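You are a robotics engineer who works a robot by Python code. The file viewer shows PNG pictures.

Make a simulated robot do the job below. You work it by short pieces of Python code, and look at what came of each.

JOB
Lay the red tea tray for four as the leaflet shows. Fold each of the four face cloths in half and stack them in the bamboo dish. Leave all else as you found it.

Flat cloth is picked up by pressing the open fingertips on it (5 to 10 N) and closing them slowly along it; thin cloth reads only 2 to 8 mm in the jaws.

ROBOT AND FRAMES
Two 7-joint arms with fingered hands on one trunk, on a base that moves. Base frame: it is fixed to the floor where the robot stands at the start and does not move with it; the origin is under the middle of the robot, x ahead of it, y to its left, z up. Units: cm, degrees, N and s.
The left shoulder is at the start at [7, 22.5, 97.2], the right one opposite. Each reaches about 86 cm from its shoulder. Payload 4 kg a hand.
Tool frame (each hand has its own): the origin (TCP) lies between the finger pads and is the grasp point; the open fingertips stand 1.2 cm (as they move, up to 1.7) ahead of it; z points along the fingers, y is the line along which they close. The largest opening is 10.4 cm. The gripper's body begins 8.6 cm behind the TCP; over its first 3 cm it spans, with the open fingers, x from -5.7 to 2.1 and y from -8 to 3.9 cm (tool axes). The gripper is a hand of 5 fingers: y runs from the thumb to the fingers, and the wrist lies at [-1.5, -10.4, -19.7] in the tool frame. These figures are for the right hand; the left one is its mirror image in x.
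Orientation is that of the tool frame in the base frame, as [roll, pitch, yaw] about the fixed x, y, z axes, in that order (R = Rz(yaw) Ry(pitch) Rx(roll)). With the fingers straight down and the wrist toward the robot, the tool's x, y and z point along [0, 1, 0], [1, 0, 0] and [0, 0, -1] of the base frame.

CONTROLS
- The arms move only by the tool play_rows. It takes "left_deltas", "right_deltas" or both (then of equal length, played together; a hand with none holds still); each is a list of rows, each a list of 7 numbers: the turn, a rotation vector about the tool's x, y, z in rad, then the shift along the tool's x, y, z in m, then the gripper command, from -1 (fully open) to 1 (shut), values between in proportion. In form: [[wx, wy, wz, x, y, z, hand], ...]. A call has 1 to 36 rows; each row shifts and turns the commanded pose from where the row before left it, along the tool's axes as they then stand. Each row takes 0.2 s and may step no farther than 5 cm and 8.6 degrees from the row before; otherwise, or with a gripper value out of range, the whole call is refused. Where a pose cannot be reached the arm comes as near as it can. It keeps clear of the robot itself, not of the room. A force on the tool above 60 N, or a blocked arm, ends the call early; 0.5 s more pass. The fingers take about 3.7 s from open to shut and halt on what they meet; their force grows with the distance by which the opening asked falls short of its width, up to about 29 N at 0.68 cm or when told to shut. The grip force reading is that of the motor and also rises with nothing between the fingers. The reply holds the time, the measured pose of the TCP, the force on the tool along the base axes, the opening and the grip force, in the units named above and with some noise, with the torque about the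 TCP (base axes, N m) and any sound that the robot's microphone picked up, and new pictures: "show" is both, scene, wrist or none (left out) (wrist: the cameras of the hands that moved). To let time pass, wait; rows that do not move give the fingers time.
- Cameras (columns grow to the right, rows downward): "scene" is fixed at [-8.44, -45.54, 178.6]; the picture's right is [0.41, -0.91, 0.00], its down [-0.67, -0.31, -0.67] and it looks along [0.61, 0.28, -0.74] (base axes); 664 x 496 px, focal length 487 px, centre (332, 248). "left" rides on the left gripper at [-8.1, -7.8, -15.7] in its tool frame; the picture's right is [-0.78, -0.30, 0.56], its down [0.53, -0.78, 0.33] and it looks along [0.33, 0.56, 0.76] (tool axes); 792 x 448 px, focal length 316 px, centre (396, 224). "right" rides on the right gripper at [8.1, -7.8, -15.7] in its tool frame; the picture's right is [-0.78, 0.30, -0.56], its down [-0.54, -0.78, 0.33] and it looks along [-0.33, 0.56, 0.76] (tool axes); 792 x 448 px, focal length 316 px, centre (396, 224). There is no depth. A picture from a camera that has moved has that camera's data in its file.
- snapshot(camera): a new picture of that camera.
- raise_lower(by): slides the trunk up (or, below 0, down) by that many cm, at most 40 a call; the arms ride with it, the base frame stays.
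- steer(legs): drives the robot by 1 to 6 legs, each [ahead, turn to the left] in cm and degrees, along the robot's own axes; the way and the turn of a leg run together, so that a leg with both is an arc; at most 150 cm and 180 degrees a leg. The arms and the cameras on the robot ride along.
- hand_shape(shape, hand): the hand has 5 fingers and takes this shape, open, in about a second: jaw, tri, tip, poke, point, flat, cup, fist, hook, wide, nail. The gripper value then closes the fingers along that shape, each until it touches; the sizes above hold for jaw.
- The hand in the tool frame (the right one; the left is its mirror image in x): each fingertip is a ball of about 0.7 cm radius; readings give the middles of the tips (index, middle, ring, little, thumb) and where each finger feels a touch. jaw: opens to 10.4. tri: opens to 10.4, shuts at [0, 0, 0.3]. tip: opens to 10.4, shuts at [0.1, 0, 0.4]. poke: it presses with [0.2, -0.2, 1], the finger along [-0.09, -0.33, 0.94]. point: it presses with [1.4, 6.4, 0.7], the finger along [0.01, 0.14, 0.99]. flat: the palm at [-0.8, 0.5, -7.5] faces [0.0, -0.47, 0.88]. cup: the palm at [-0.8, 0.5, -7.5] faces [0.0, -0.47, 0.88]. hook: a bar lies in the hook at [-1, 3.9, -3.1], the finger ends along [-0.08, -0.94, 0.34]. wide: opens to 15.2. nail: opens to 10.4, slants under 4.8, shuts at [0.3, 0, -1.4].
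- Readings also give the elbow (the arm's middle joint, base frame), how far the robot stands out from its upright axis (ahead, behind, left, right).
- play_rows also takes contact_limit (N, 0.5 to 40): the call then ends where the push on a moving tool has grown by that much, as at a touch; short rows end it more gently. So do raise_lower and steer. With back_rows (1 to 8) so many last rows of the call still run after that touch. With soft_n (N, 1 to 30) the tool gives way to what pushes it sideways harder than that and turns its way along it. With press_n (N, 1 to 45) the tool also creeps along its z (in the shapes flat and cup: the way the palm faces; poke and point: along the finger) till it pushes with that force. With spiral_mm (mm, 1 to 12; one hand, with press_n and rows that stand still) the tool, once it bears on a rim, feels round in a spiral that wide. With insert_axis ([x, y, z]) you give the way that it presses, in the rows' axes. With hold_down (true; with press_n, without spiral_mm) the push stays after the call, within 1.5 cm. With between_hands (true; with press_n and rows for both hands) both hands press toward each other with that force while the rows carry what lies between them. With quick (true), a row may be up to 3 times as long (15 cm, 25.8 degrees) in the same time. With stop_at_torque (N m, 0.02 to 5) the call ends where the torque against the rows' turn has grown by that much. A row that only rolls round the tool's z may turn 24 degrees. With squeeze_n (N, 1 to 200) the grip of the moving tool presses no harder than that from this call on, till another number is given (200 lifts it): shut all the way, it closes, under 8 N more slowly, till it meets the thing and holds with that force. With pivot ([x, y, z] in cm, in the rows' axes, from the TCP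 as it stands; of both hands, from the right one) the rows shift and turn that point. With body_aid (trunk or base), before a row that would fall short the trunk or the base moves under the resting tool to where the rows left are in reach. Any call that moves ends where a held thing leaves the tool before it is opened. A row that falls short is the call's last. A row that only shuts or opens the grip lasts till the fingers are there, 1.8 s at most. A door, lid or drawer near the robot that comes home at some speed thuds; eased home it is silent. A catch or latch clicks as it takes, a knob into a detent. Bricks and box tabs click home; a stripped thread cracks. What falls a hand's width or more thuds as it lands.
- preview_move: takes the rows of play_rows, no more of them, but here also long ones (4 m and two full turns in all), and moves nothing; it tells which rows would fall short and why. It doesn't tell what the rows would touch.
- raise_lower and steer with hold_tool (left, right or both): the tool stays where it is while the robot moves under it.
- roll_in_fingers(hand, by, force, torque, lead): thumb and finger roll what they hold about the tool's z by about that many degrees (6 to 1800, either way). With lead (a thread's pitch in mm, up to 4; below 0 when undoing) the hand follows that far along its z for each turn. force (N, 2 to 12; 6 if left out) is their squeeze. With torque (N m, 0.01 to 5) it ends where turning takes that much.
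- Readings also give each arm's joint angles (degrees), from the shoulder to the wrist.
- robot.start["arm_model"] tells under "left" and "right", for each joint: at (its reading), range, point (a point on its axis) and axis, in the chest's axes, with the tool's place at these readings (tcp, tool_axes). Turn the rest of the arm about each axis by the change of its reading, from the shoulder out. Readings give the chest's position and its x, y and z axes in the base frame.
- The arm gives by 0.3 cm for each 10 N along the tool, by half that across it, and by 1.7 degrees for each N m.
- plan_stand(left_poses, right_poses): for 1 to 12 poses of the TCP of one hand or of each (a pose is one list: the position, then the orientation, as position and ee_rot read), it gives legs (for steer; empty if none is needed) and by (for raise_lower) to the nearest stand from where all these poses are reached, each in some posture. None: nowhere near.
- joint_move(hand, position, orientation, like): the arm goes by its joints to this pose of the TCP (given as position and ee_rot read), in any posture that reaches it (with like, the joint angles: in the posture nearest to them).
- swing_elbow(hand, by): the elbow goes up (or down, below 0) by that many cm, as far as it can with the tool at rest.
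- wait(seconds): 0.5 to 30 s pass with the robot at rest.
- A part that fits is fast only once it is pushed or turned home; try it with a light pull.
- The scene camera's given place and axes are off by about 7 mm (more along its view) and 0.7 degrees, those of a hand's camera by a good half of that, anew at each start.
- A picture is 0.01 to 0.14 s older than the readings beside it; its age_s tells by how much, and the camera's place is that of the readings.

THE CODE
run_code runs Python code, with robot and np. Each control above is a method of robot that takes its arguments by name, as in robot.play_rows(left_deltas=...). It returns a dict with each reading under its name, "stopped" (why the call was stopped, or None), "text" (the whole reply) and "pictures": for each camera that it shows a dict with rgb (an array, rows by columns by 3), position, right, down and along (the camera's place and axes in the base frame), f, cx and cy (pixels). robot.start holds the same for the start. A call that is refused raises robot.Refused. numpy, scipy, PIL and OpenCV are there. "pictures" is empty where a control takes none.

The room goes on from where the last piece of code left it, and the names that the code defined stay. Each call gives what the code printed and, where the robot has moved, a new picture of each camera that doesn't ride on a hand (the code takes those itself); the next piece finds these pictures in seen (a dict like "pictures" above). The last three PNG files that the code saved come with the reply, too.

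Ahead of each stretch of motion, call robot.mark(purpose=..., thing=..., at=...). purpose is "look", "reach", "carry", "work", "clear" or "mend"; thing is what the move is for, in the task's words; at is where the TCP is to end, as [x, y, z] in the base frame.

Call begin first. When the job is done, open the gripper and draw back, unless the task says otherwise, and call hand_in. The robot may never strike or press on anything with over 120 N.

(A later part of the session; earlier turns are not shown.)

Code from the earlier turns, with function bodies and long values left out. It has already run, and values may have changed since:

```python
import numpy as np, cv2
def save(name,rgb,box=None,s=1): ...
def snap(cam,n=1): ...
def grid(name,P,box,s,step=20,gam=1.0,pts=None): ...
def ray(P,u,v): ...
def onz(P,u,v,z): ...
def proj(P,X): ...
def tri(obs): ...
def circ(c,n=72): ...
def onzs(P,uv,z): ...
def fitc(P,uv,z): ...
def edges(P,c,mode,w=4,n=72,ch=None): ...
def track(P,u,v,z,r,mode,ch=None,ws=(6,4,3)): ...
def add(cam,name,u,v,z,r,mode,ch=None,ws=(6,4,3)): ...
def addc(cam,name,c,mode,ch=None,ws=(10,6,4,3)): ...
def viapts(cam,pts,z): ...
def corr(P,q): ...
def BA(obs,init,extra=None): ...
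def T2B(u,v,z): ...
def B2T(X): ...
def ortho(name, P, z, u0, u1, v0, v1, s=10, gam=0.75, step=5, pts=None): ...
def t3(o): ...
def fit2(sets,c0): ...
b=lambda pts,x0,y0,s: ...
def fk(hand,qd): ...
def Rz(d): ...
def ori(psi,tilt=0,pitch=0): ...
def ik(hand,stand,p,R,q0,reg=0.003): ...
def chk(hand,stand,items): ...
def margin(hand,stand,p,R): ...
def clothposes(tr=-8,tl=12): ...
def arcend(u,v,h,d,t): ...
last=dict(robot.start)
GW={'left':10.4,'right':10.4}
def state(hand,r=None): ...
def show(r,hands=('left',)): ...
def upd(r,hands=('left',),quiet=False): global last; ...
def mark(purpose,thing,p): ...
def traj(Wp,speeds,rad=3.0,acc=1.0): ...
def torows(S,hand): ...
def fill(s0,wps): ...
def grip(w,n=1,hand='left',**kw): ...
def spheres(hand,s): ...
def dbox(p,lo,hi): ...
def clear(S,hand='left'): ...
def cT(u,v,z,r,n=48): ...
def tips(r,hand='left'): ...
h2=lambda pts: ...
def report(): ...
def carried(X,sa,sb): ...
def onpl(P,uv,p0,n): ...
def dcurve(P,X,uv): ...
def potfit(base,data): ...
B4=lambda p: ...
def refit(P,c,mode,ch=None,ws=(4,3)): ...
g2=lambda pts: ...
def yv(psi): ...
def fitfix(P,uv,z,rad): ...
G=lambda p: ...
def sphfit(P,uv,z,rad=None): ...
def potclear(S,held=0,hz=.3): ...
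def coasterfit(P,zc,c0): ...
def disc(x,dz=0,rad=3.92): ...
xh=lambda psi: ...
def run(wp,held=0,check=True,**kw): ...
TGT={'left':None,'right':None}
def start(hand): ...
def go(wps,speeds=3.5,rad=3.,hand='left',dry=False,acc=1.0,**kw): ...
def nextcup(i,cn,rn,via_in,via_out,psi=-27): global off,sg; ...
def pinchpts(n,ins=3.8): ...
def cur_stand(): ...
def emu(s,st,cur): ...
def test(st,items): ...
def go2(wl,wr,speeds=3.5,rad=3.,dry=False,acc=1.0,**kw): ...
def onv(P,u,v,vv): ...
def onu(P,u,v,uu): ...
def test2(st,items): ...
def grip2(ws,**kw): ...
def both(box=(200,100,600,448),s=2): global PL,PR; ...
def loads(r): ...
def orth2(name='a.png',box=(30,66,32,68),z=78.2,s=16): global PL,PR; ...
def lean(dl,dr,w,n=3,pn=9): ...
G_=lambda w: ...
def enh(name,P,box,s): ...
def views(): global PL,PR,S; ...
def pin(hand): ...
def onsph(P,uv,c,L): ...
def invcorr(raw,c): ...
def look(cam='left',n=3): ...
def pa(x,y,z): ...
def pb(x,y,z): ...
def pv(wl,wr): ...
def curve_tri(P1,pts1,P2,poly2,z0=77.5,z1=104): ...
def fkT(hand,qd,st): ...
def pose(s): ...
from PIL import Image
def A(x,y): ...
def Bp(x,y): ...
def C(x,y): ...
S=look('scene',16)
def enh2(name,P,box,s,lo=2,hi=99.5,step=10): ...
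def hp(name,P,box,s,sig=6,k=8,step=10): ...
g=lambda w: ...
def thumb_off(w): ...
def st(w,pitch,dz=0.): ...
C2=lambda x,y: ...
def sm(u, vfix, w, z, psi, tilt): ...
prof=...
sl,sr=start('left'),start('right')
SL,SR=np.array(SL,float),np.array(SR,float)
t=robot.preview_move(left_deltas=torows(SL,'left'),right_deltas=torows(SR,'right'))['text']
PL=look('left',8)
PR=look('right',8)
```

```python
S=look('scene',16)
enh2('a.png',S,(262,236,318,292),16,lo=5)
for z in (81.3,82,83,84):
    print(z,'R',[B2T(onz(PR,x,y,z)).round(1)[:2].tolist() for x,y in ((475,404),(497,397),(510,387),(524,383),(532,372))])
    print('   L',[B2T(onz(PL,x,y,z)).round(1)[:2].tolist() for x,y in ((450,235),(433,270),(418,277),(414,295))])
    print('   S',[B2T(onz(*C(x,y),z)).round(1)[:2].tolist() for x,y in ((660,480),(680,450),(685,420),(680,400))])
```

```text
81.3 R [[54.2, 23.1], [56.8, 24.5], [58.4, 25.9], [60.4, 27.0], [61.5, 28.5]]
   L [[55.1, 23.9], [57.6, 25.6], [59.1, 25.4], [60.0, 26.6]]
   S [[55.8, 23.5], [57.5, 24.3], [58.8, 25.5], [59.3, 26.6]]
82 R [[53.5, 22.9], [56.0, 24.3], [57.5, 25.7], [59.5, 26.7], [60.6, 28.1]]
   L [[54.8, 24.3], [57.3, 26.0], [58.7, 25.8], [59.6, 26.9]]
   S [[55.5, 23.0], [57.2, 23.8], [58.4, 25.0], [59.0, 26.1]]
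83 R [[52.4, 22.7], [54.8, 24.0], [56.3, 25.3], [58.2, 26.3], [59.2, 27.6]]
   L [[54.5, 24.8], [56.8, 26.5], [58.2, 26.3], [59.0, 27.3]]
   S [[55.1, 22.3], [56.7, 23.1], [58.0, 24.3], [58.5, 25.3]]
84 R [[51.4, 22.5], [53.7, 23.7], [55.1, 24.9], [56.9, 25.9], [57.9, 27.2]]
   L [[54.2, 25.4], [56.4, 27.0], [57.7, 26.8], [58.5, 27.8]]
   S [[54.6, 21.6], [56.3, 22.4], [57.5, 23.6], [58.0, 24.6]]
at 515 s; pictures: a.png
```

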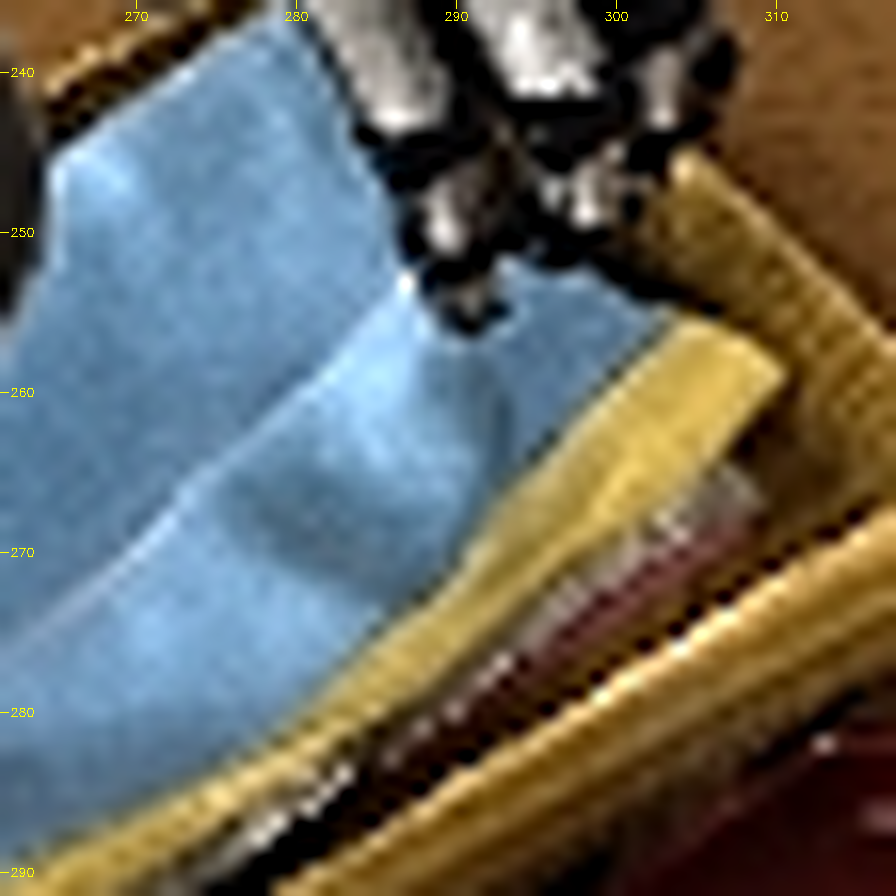

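```python
s0=start('left')
def st2(tv,tz,w,pitch): return np.r_[np.array([57.1,tv,tz])-ori(-90,4,pitch)@thumb_off(w),-90,4,pitch,w]
seq=[(32.1,87.0,6.8,-4),(31.9,86.0,6.25,-8.5),(31.7,84.7,5.7,-12.5),(31.6,83.3,5.15,-15),(31.6,82.0,4.8,-15),(31.6,80.9,4.8,-15),(31.6,80.2,4.8,-14),(31.6,79.9,4.4,-11.5),(31.6,79.85,4.0,-8),(31.6,79.8,4.0,-4),(31.6,79.8,4.0,-1),(31.6,79.78,4.0,-0.3)]
SS=np.array([s0]+[st2(*a) for a in seq]); print(SS.round(1))
rows=torows(SS,'left'); t=robot.preview_move(left_deltas=rows)['text']; print(t.split('\n')[0])
if t.startswith('every'):
    mark('work','blue face cloth',SS[-1])
    r=robot.play_rows(left_deltas=rows); GW['left']=4.0; upd(r,('left',)); TGT['left']=None if r['stopped'] else SS[-1].copy()
    views()
```

```text
[[ 56.9  27.7  87.9 -90.    4.   -1.    7.3]
 [ 56.9  27.9  87.6 -90.    4.   -4.    6.8]
 [ 56.9  28.1  86.8 -90.    4.   -8.5   6.2]
 [ 56.9  28.2  85.7 -90.    4.  -12.5   5.7]
 [ 56.9  28.4  84.4 -90.    4.  -15.    5.2]
 [ 56.9  28.6  83.1 -90.    4.  -15.    4.8]
 [ 56.9  28.6  82.  -90.    4.  -15.    4.8]
 [ 56.9  28.6  81.2 -90.    4.  -14.    4.8]
 [ 56.9  28.7  80.7 -90.    4.  -11.5   4.4]
 [ 56.9  28.9  80.5 -90.    4.   -8.    4. ]
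 [ 56.9  28.8  80.3 -90.    4.   -4.    4. ]
 [ 56.9  28.8  80.1 -90.    4.   -1.    4. ]
 [ 57.   28.8  80.1 -90.    4.   -0.3   4. ]]
every row is in reach
t 517.8 stopped: stopped in row 12 (left hand): the held thing left the tool; the commanded pose is now the measured one
left [ 56.88  28.81  80.48 -89.81   4.1   -0.7 ] w 4.42 gf 0.0 F [ 3.1 -0.6  1.4] el [ 56.  71. 101.] q [96.1, -2.6, -92.7, 79.4, 90.4, -50.7, 3.3]
   left joints allow a turn about the tool's z of : [60.0, -80.0]
   stops so far : 2
   stopped in row 12 (left hand) : the held thing left the tool; the commanded pose is now the measured one
at 518 s; pictures: scene, a.png, b.png, c.png
```

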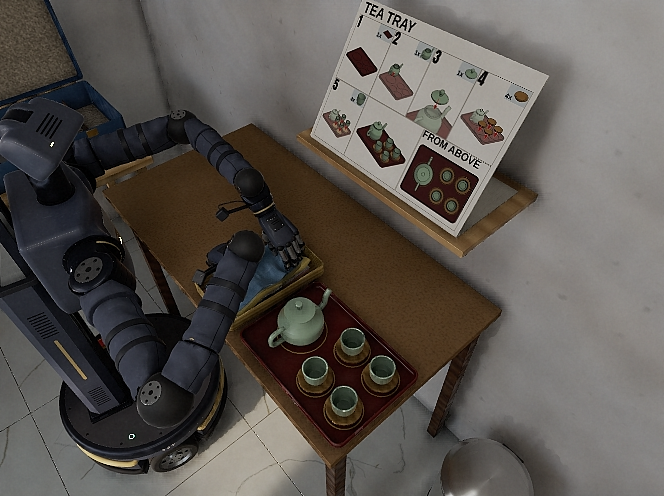

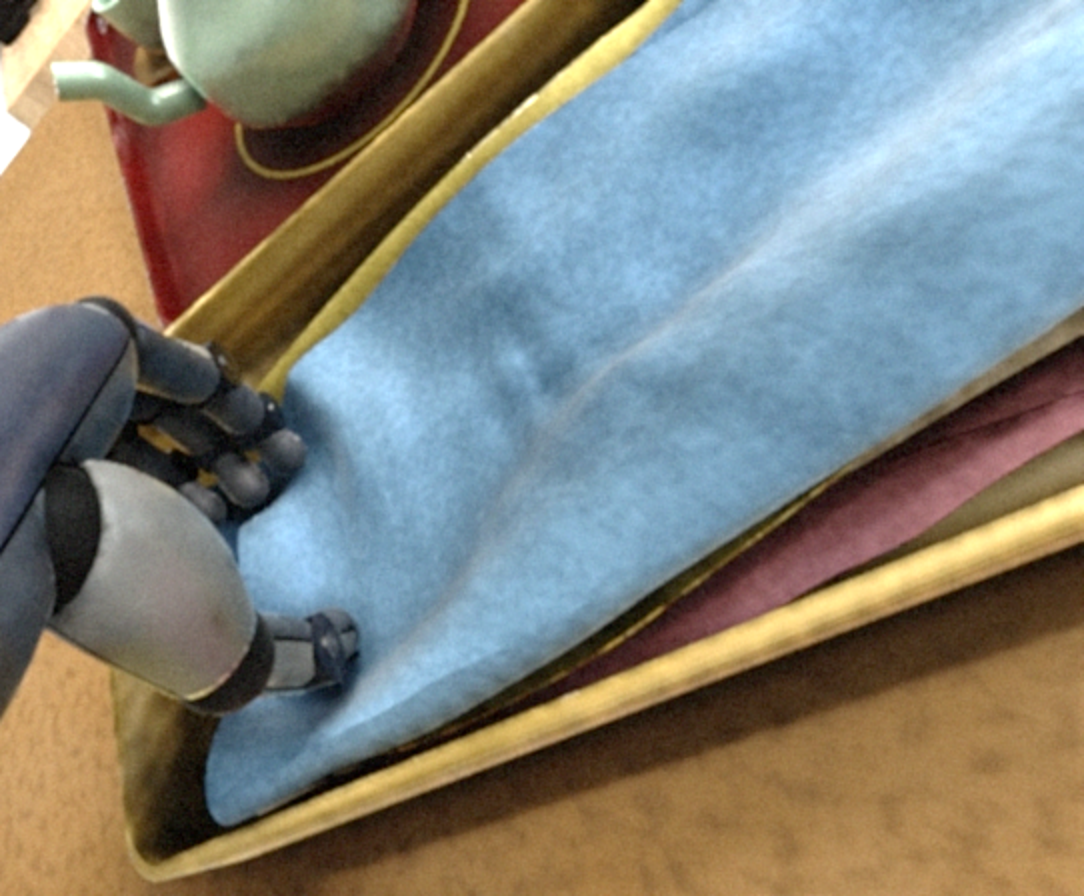

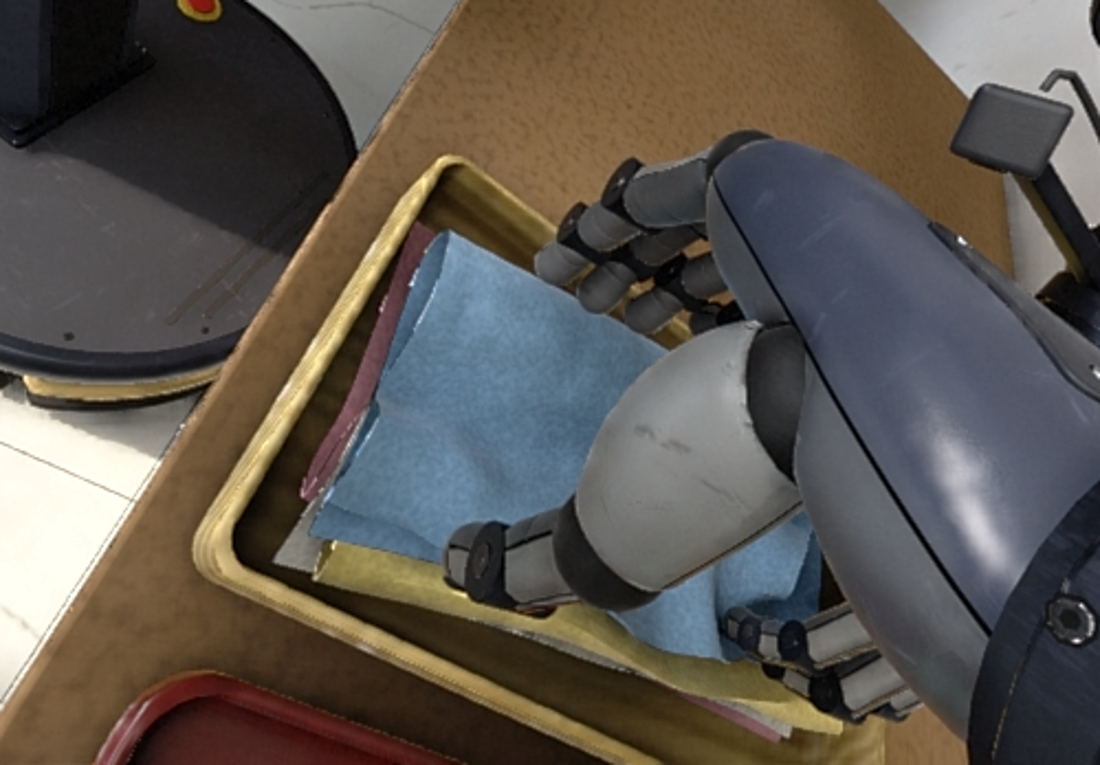

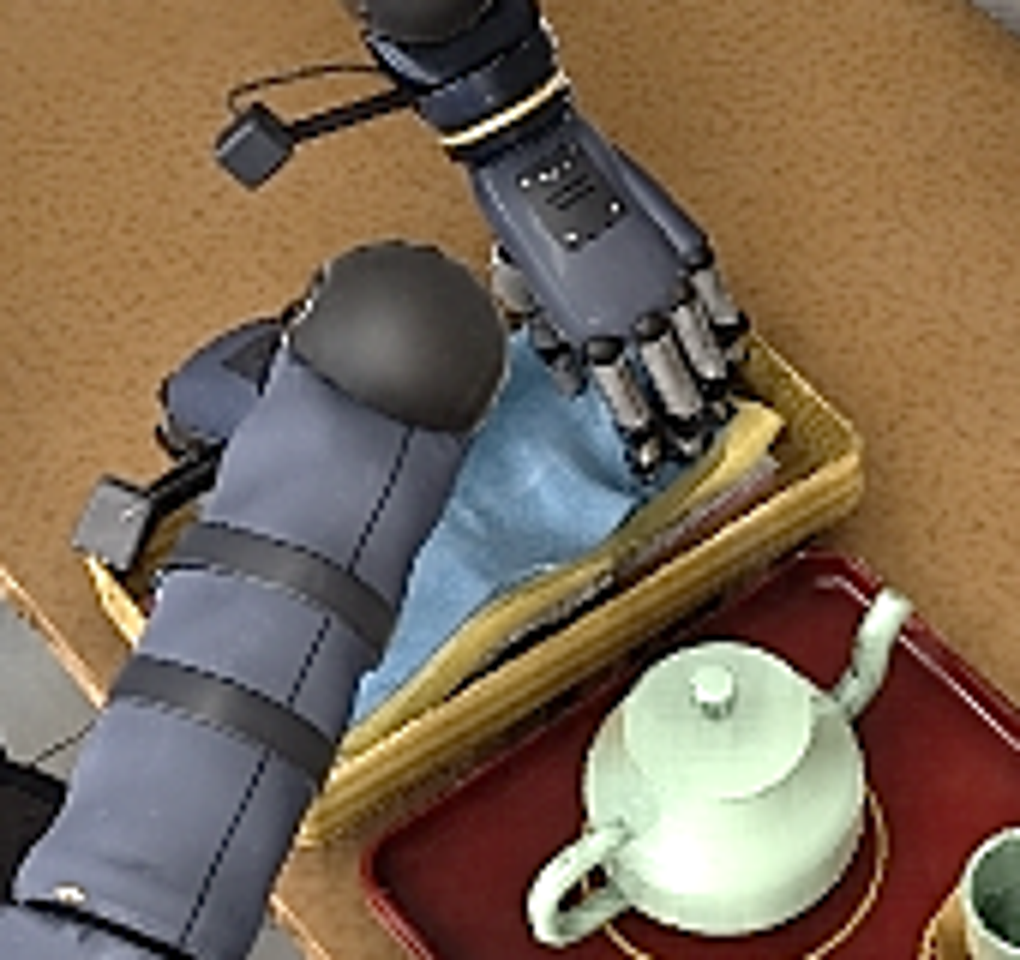

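```python
PL=look('left',8); PR=look('right',8)
enh2('a.png',PL,(330,160,470,320),6,lo=1); enh2('b.png',PR,(440,330,560,448),8,lo=1)
print(last['left_fingertips'],last.get('left_touch'),last['left_force'])
```

```text
[[-0.58, 3.21, 0.43], [1.1, 3.05, 0.34], [2.78, 2.86, 0.01], [4.24, 2.97, -1.19], [0.0, -2.86, 0.28]] None [2.6, -1.8, 1.4]
at 518 s; pictures: a.png, b.png
```

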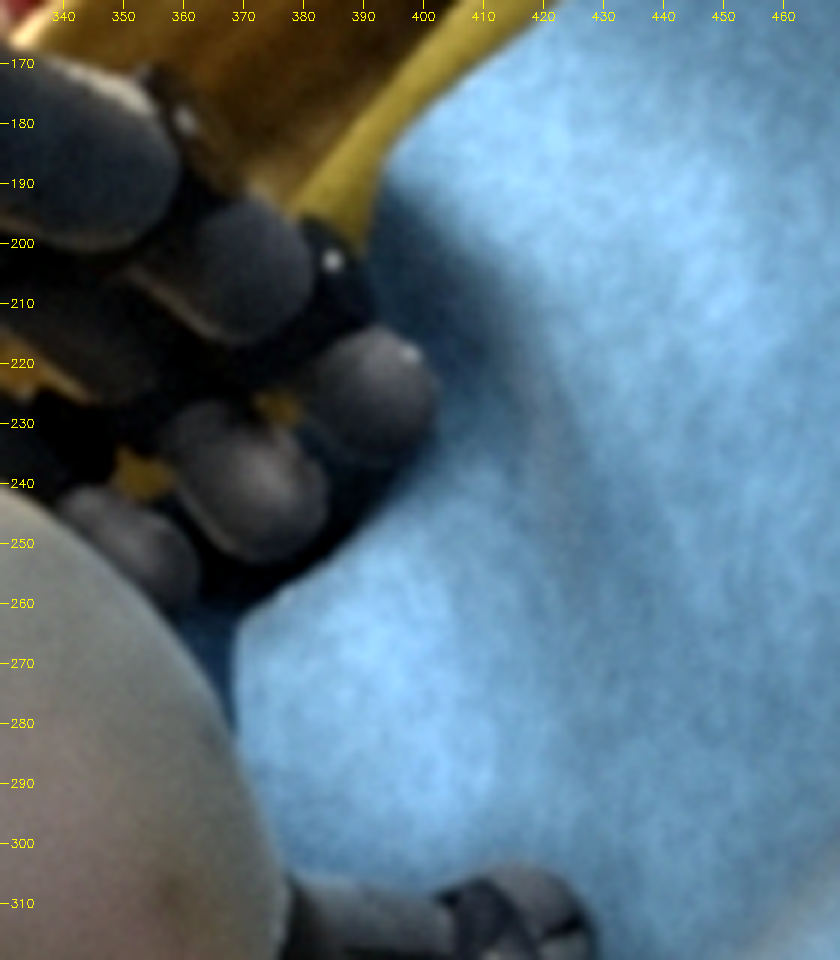

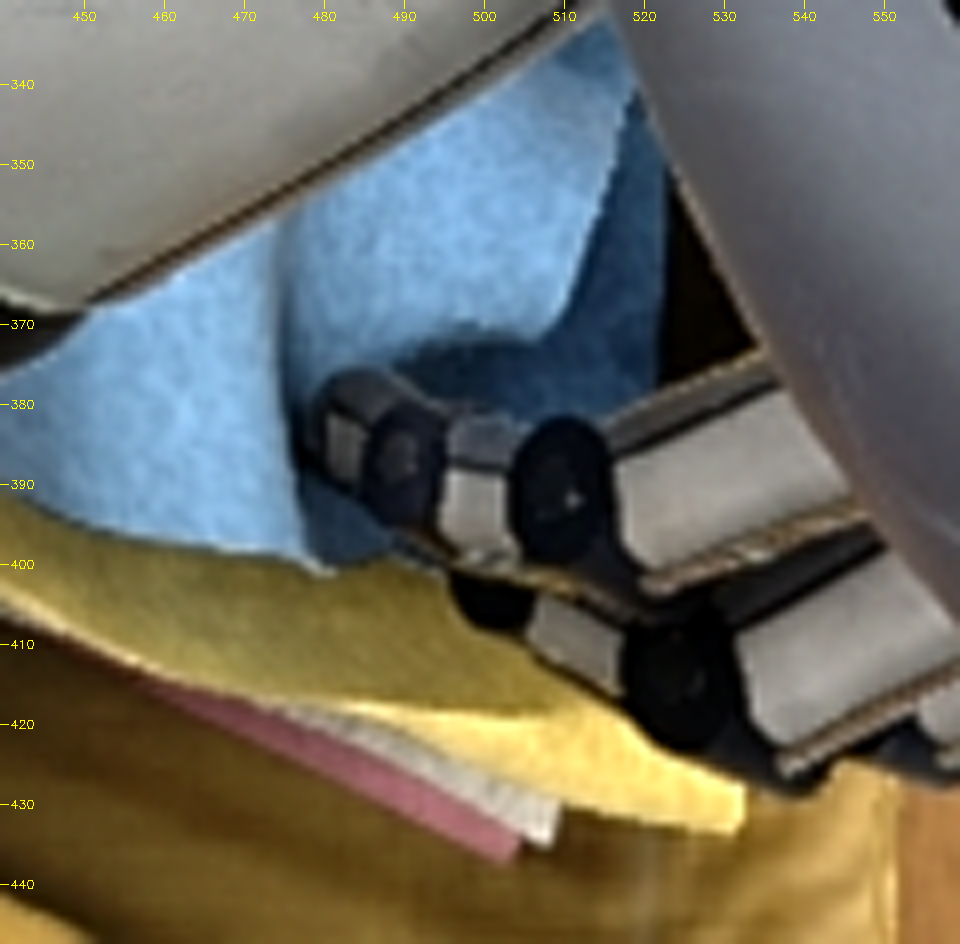

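```python
mark('mend','blue face cloth',(57.2,28.2,86.3))
TGT['left']=None; GW['left']=4.5
r=go([[56.9,28.7,82,-90,4,-1,5.0],[57.2,28.2,86.3,-90,4,-1,5.0]],[0.9,1.6],1,hand='left',acc=0.7)
views()
PL=look('left',8); PR=look('right',8); S=look('scene',12)
enh2('a.png',PL,(350,200,500,400),5,lo=3); enh2('b.png',PR,(440,320,560,448),7,lo=1); enh2('c.png',S,(262,236,318,292),16,lo=5)
```

```text
t 519.6 stopped: None
left [ 57.22  28.19  86.17 -89.81   3.7   -1.  ] w 4.83 gf 0.0 F [ 0.2  0.8 -2.5] el [ 56.  70. 103.] q [99.7, -3.8, -87.3, 75.6, 94.8, -56.3, 0.5]
   left joints allow a turn about the tool's z of : [50.0, -70.0]
   stops so far : 2
at 520 s; pictures: scene, a.png, b.png, c.png
```

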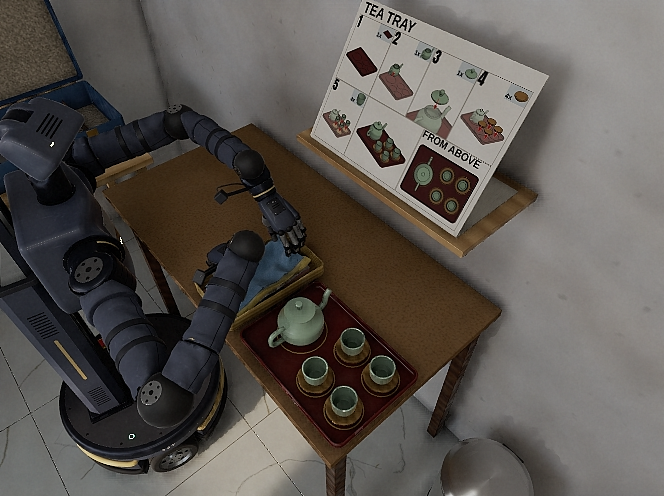

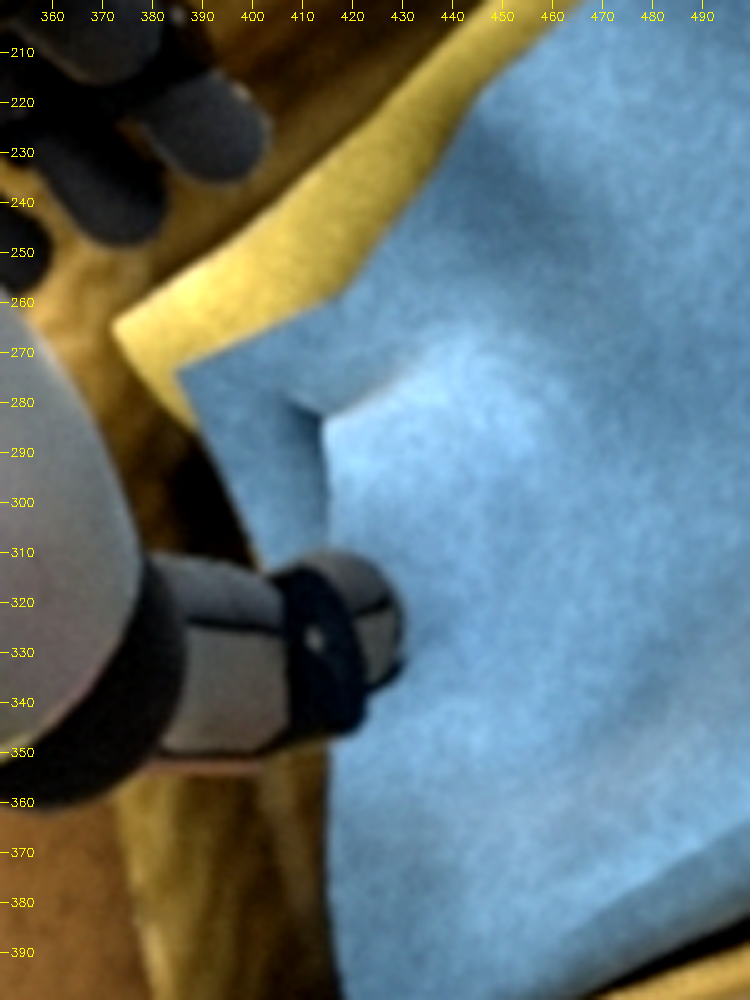

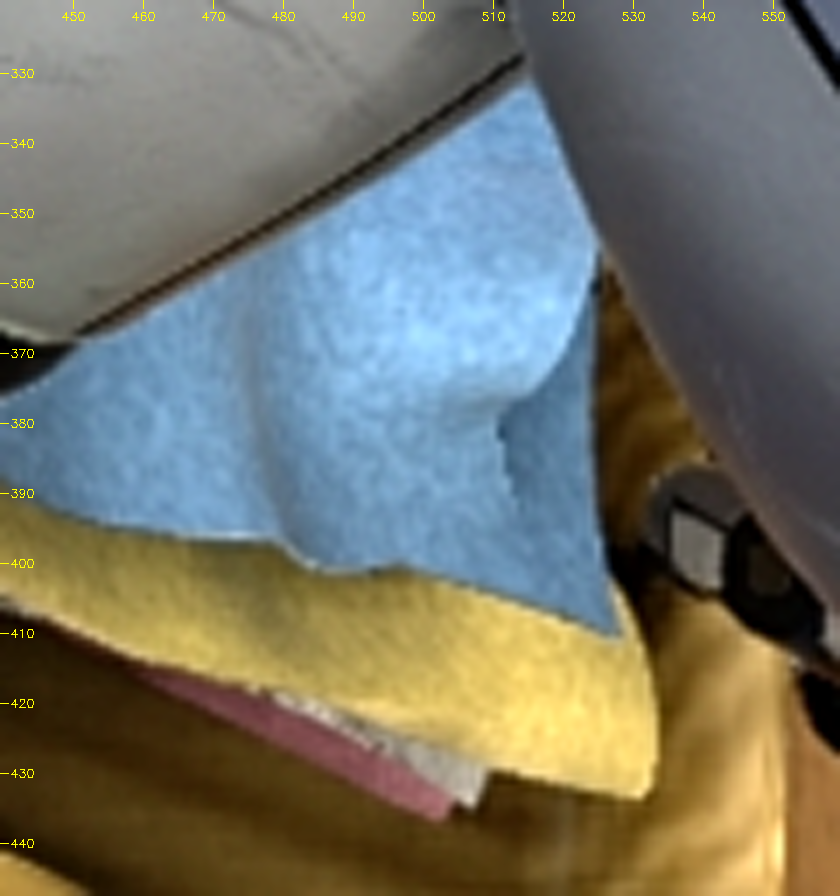

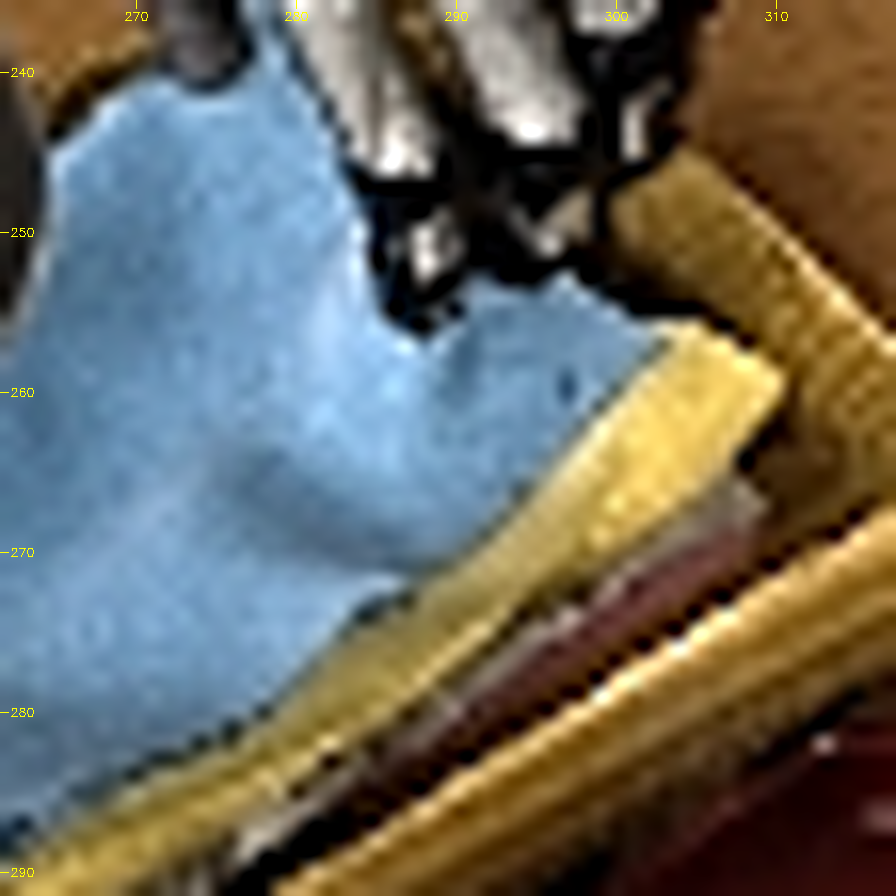

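```python
print('top corner',t3([(PR,513,392),(S,297,260)]),B2T(onz(PR,513,392,81.4)).round(1))
print('crest',t3([(PL,414,284),(PR,518,373)]))
print('bottom corner',t3([(PL,385,274),(PR,528,410)]))
Image.fromarray(np.hstack([ortho(None,P_,81.6,32,68,15,41,20) for P_ in (PL,PR)])).save('a.png')
grid('b.png',PR,(220,160,420,400),4.5,gam=0.8)
```

```text
top corner (array([60. , 25.9, 80.2]), [array([-1.5,  1. ]), array([-0.1, -0.7])]) [58.7 25.6 81.4]
crest (array([58.7, 27.3, 81.8]), [array([0., 0.]), array([0., 0.])])
bottom corner (array([61.3, 24.8, 81.2]), [array([-0.3, -0.1]), array([-0.3, -0.2])])
at 520 s; pictures: a.png, b.png
```

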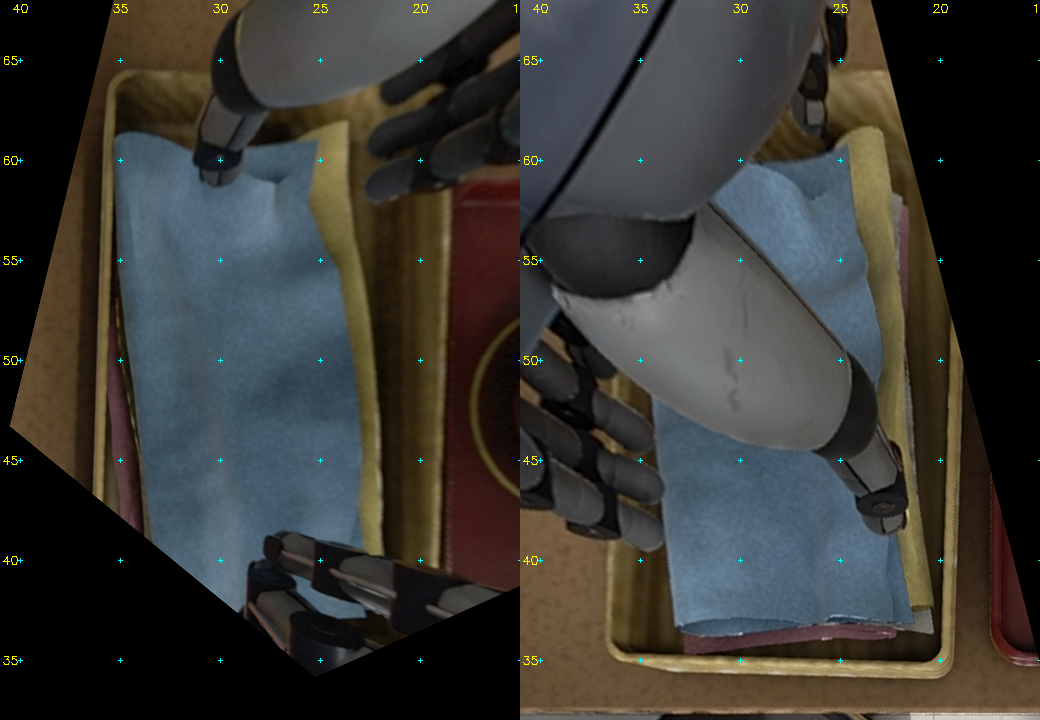

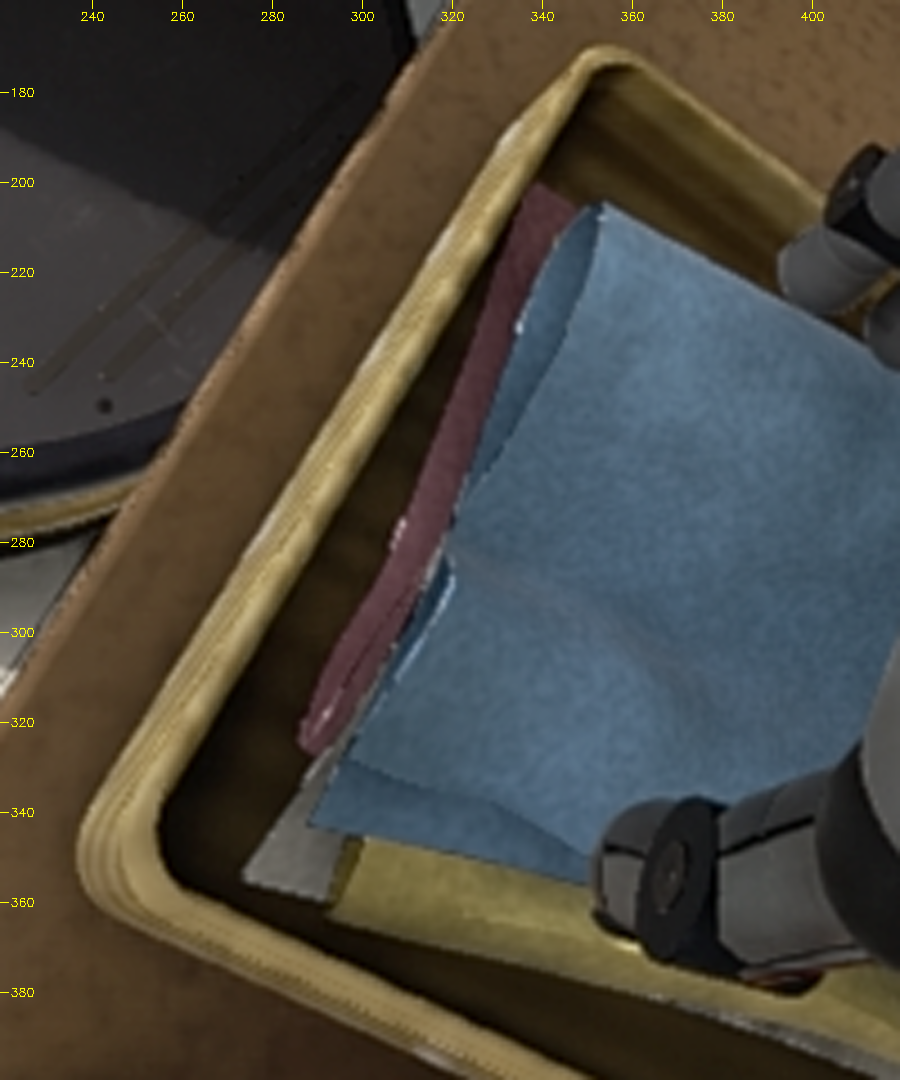

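```python
wl=[[57.2,31,92,-90,6,-2,7],[60,72,97,-90,6,-2,10]]
wr=[[39.6,30,93,90,0,0,8],[44,55,97,90,0,0,10]]
S_,ok=go2(wl,wr,[2.5,3.5],4,dry=True,acc=0.7)
if ok:
    mark('clear','face cloths',(52,63,97))
    r=go2(wl,wr,[2.5,3.5],4,acc=0.7)
    S=look('scene',10); PL=look('left',5); PR=look('right',5)
    enh('a.png',S,(180,215,430,460),4.2); grid('b.png',PL,(300,0,792,300),2.2,gam=0.8)
```

```text
19 every row is in reach
shelf clearance 8.9 at row 4 wall 25.1
shelf clearance 19.0 at row 12 wall 40.5
t 523.6 stopped: None
left [ 60.11  71.98  96.76 -90.11   6.1   -2.  ] w 9.73 gf 0.0 F [ 1.4 -0.8 -0.6] el [ 44. 106. 102.] q [103.5, 65.7, -71.2, 110.8, 121.7, -79.6, -29.5]
right [44.01 55.06 97.02 90.09  0.    0.1 ] w 9.73 gf 0.1 F [-1.  -1.4 -0.6] el [ 38.  15. 111.] q [117.4, 33.3, -81.1, 119.1, 129.1, -62.3, -11.6]
   left joints allow a turn about the tool's z of : [140.0, -210.0]
   right joints allow a turn about the tool's z of : [120.0, -160.0]
   stops so far : 2
at 524 s; pictures: scene, a.png, b.png
```

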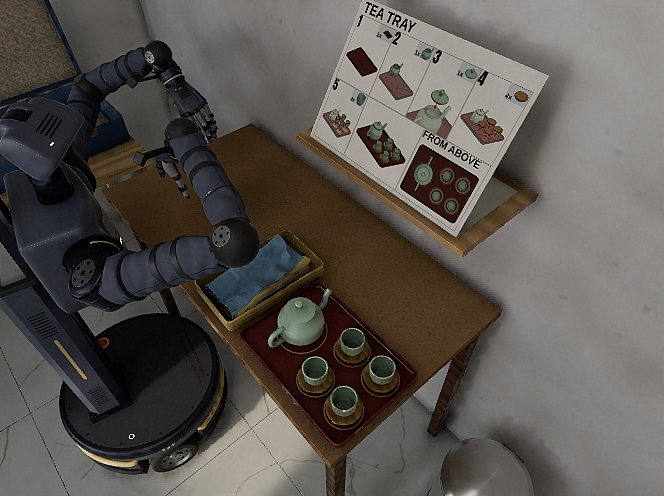

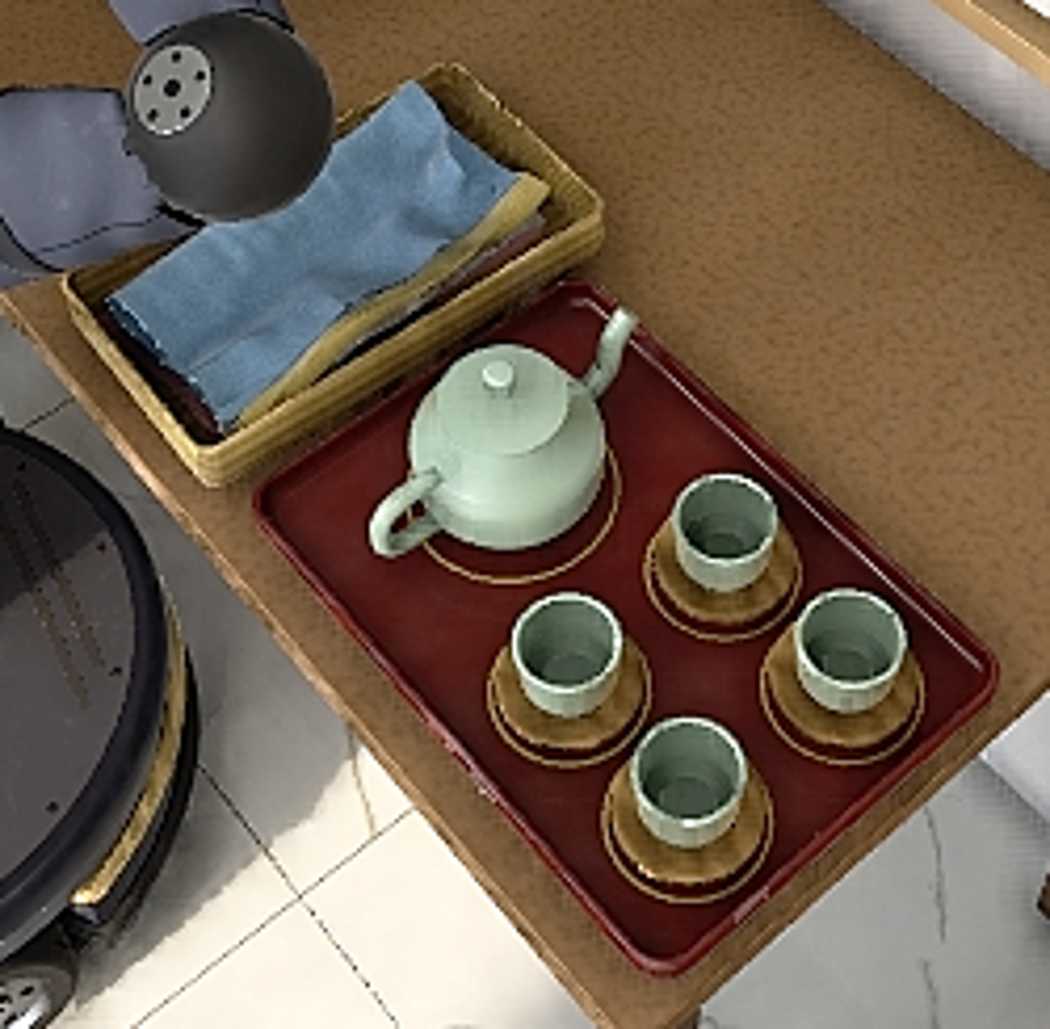

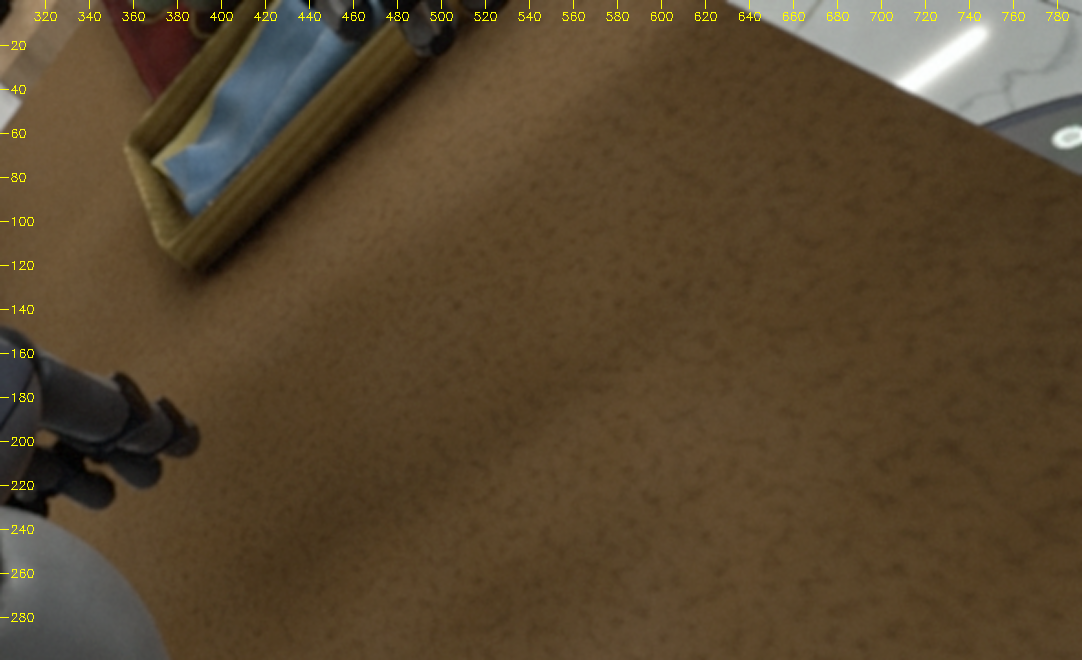

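```python
s0=robot.start['pictures']['scene']['rgb']
Image.fromarray(np.hstack([s0,S['rgb'].astype(np.uint8)])).save('a.png')
enh('b.png',S,(300,0,560,245),4)
```

```text
at 524 s; pictures: a.png, b.png
```

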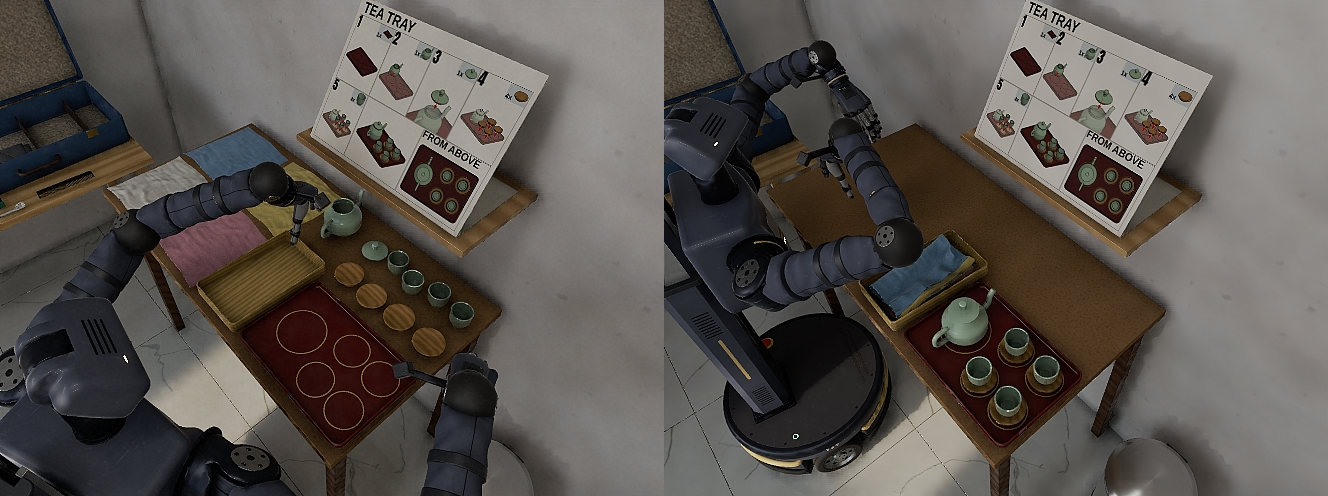

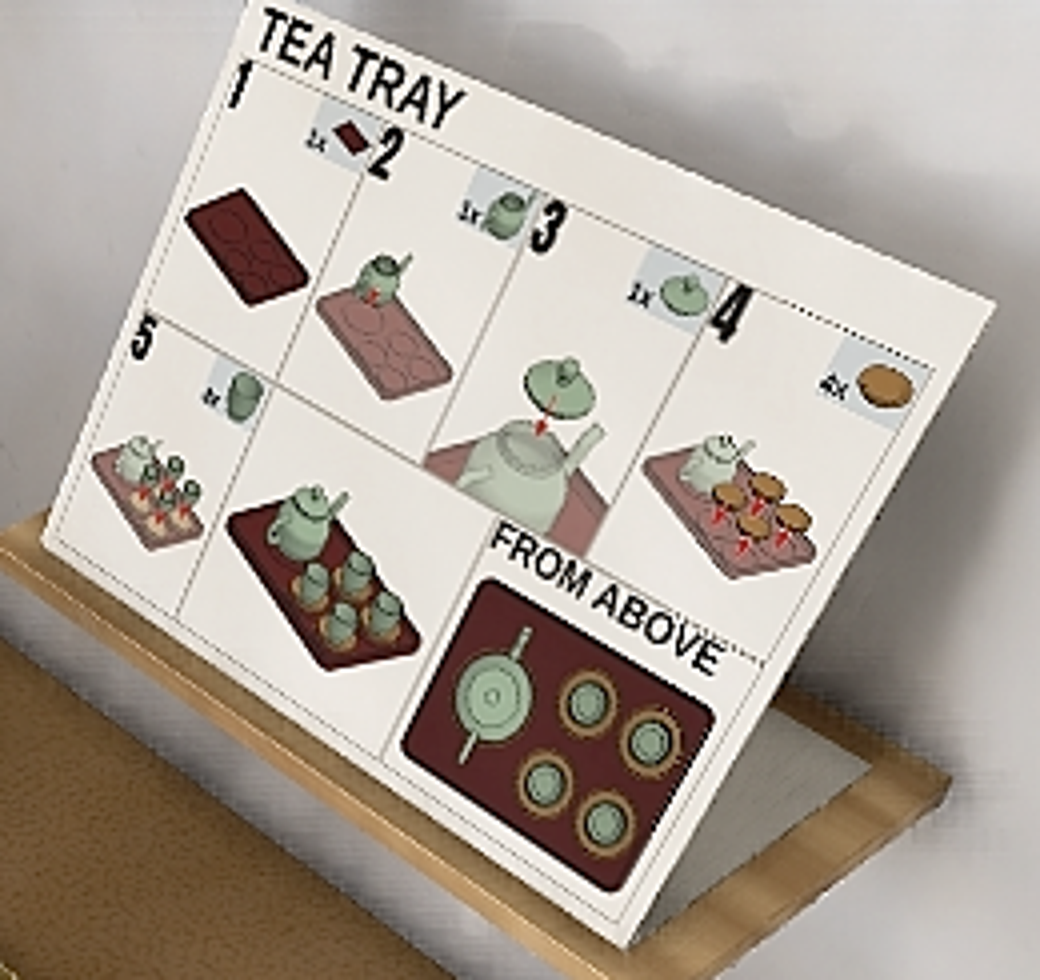

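Request:
hand_in()

```text
Handed in.
```

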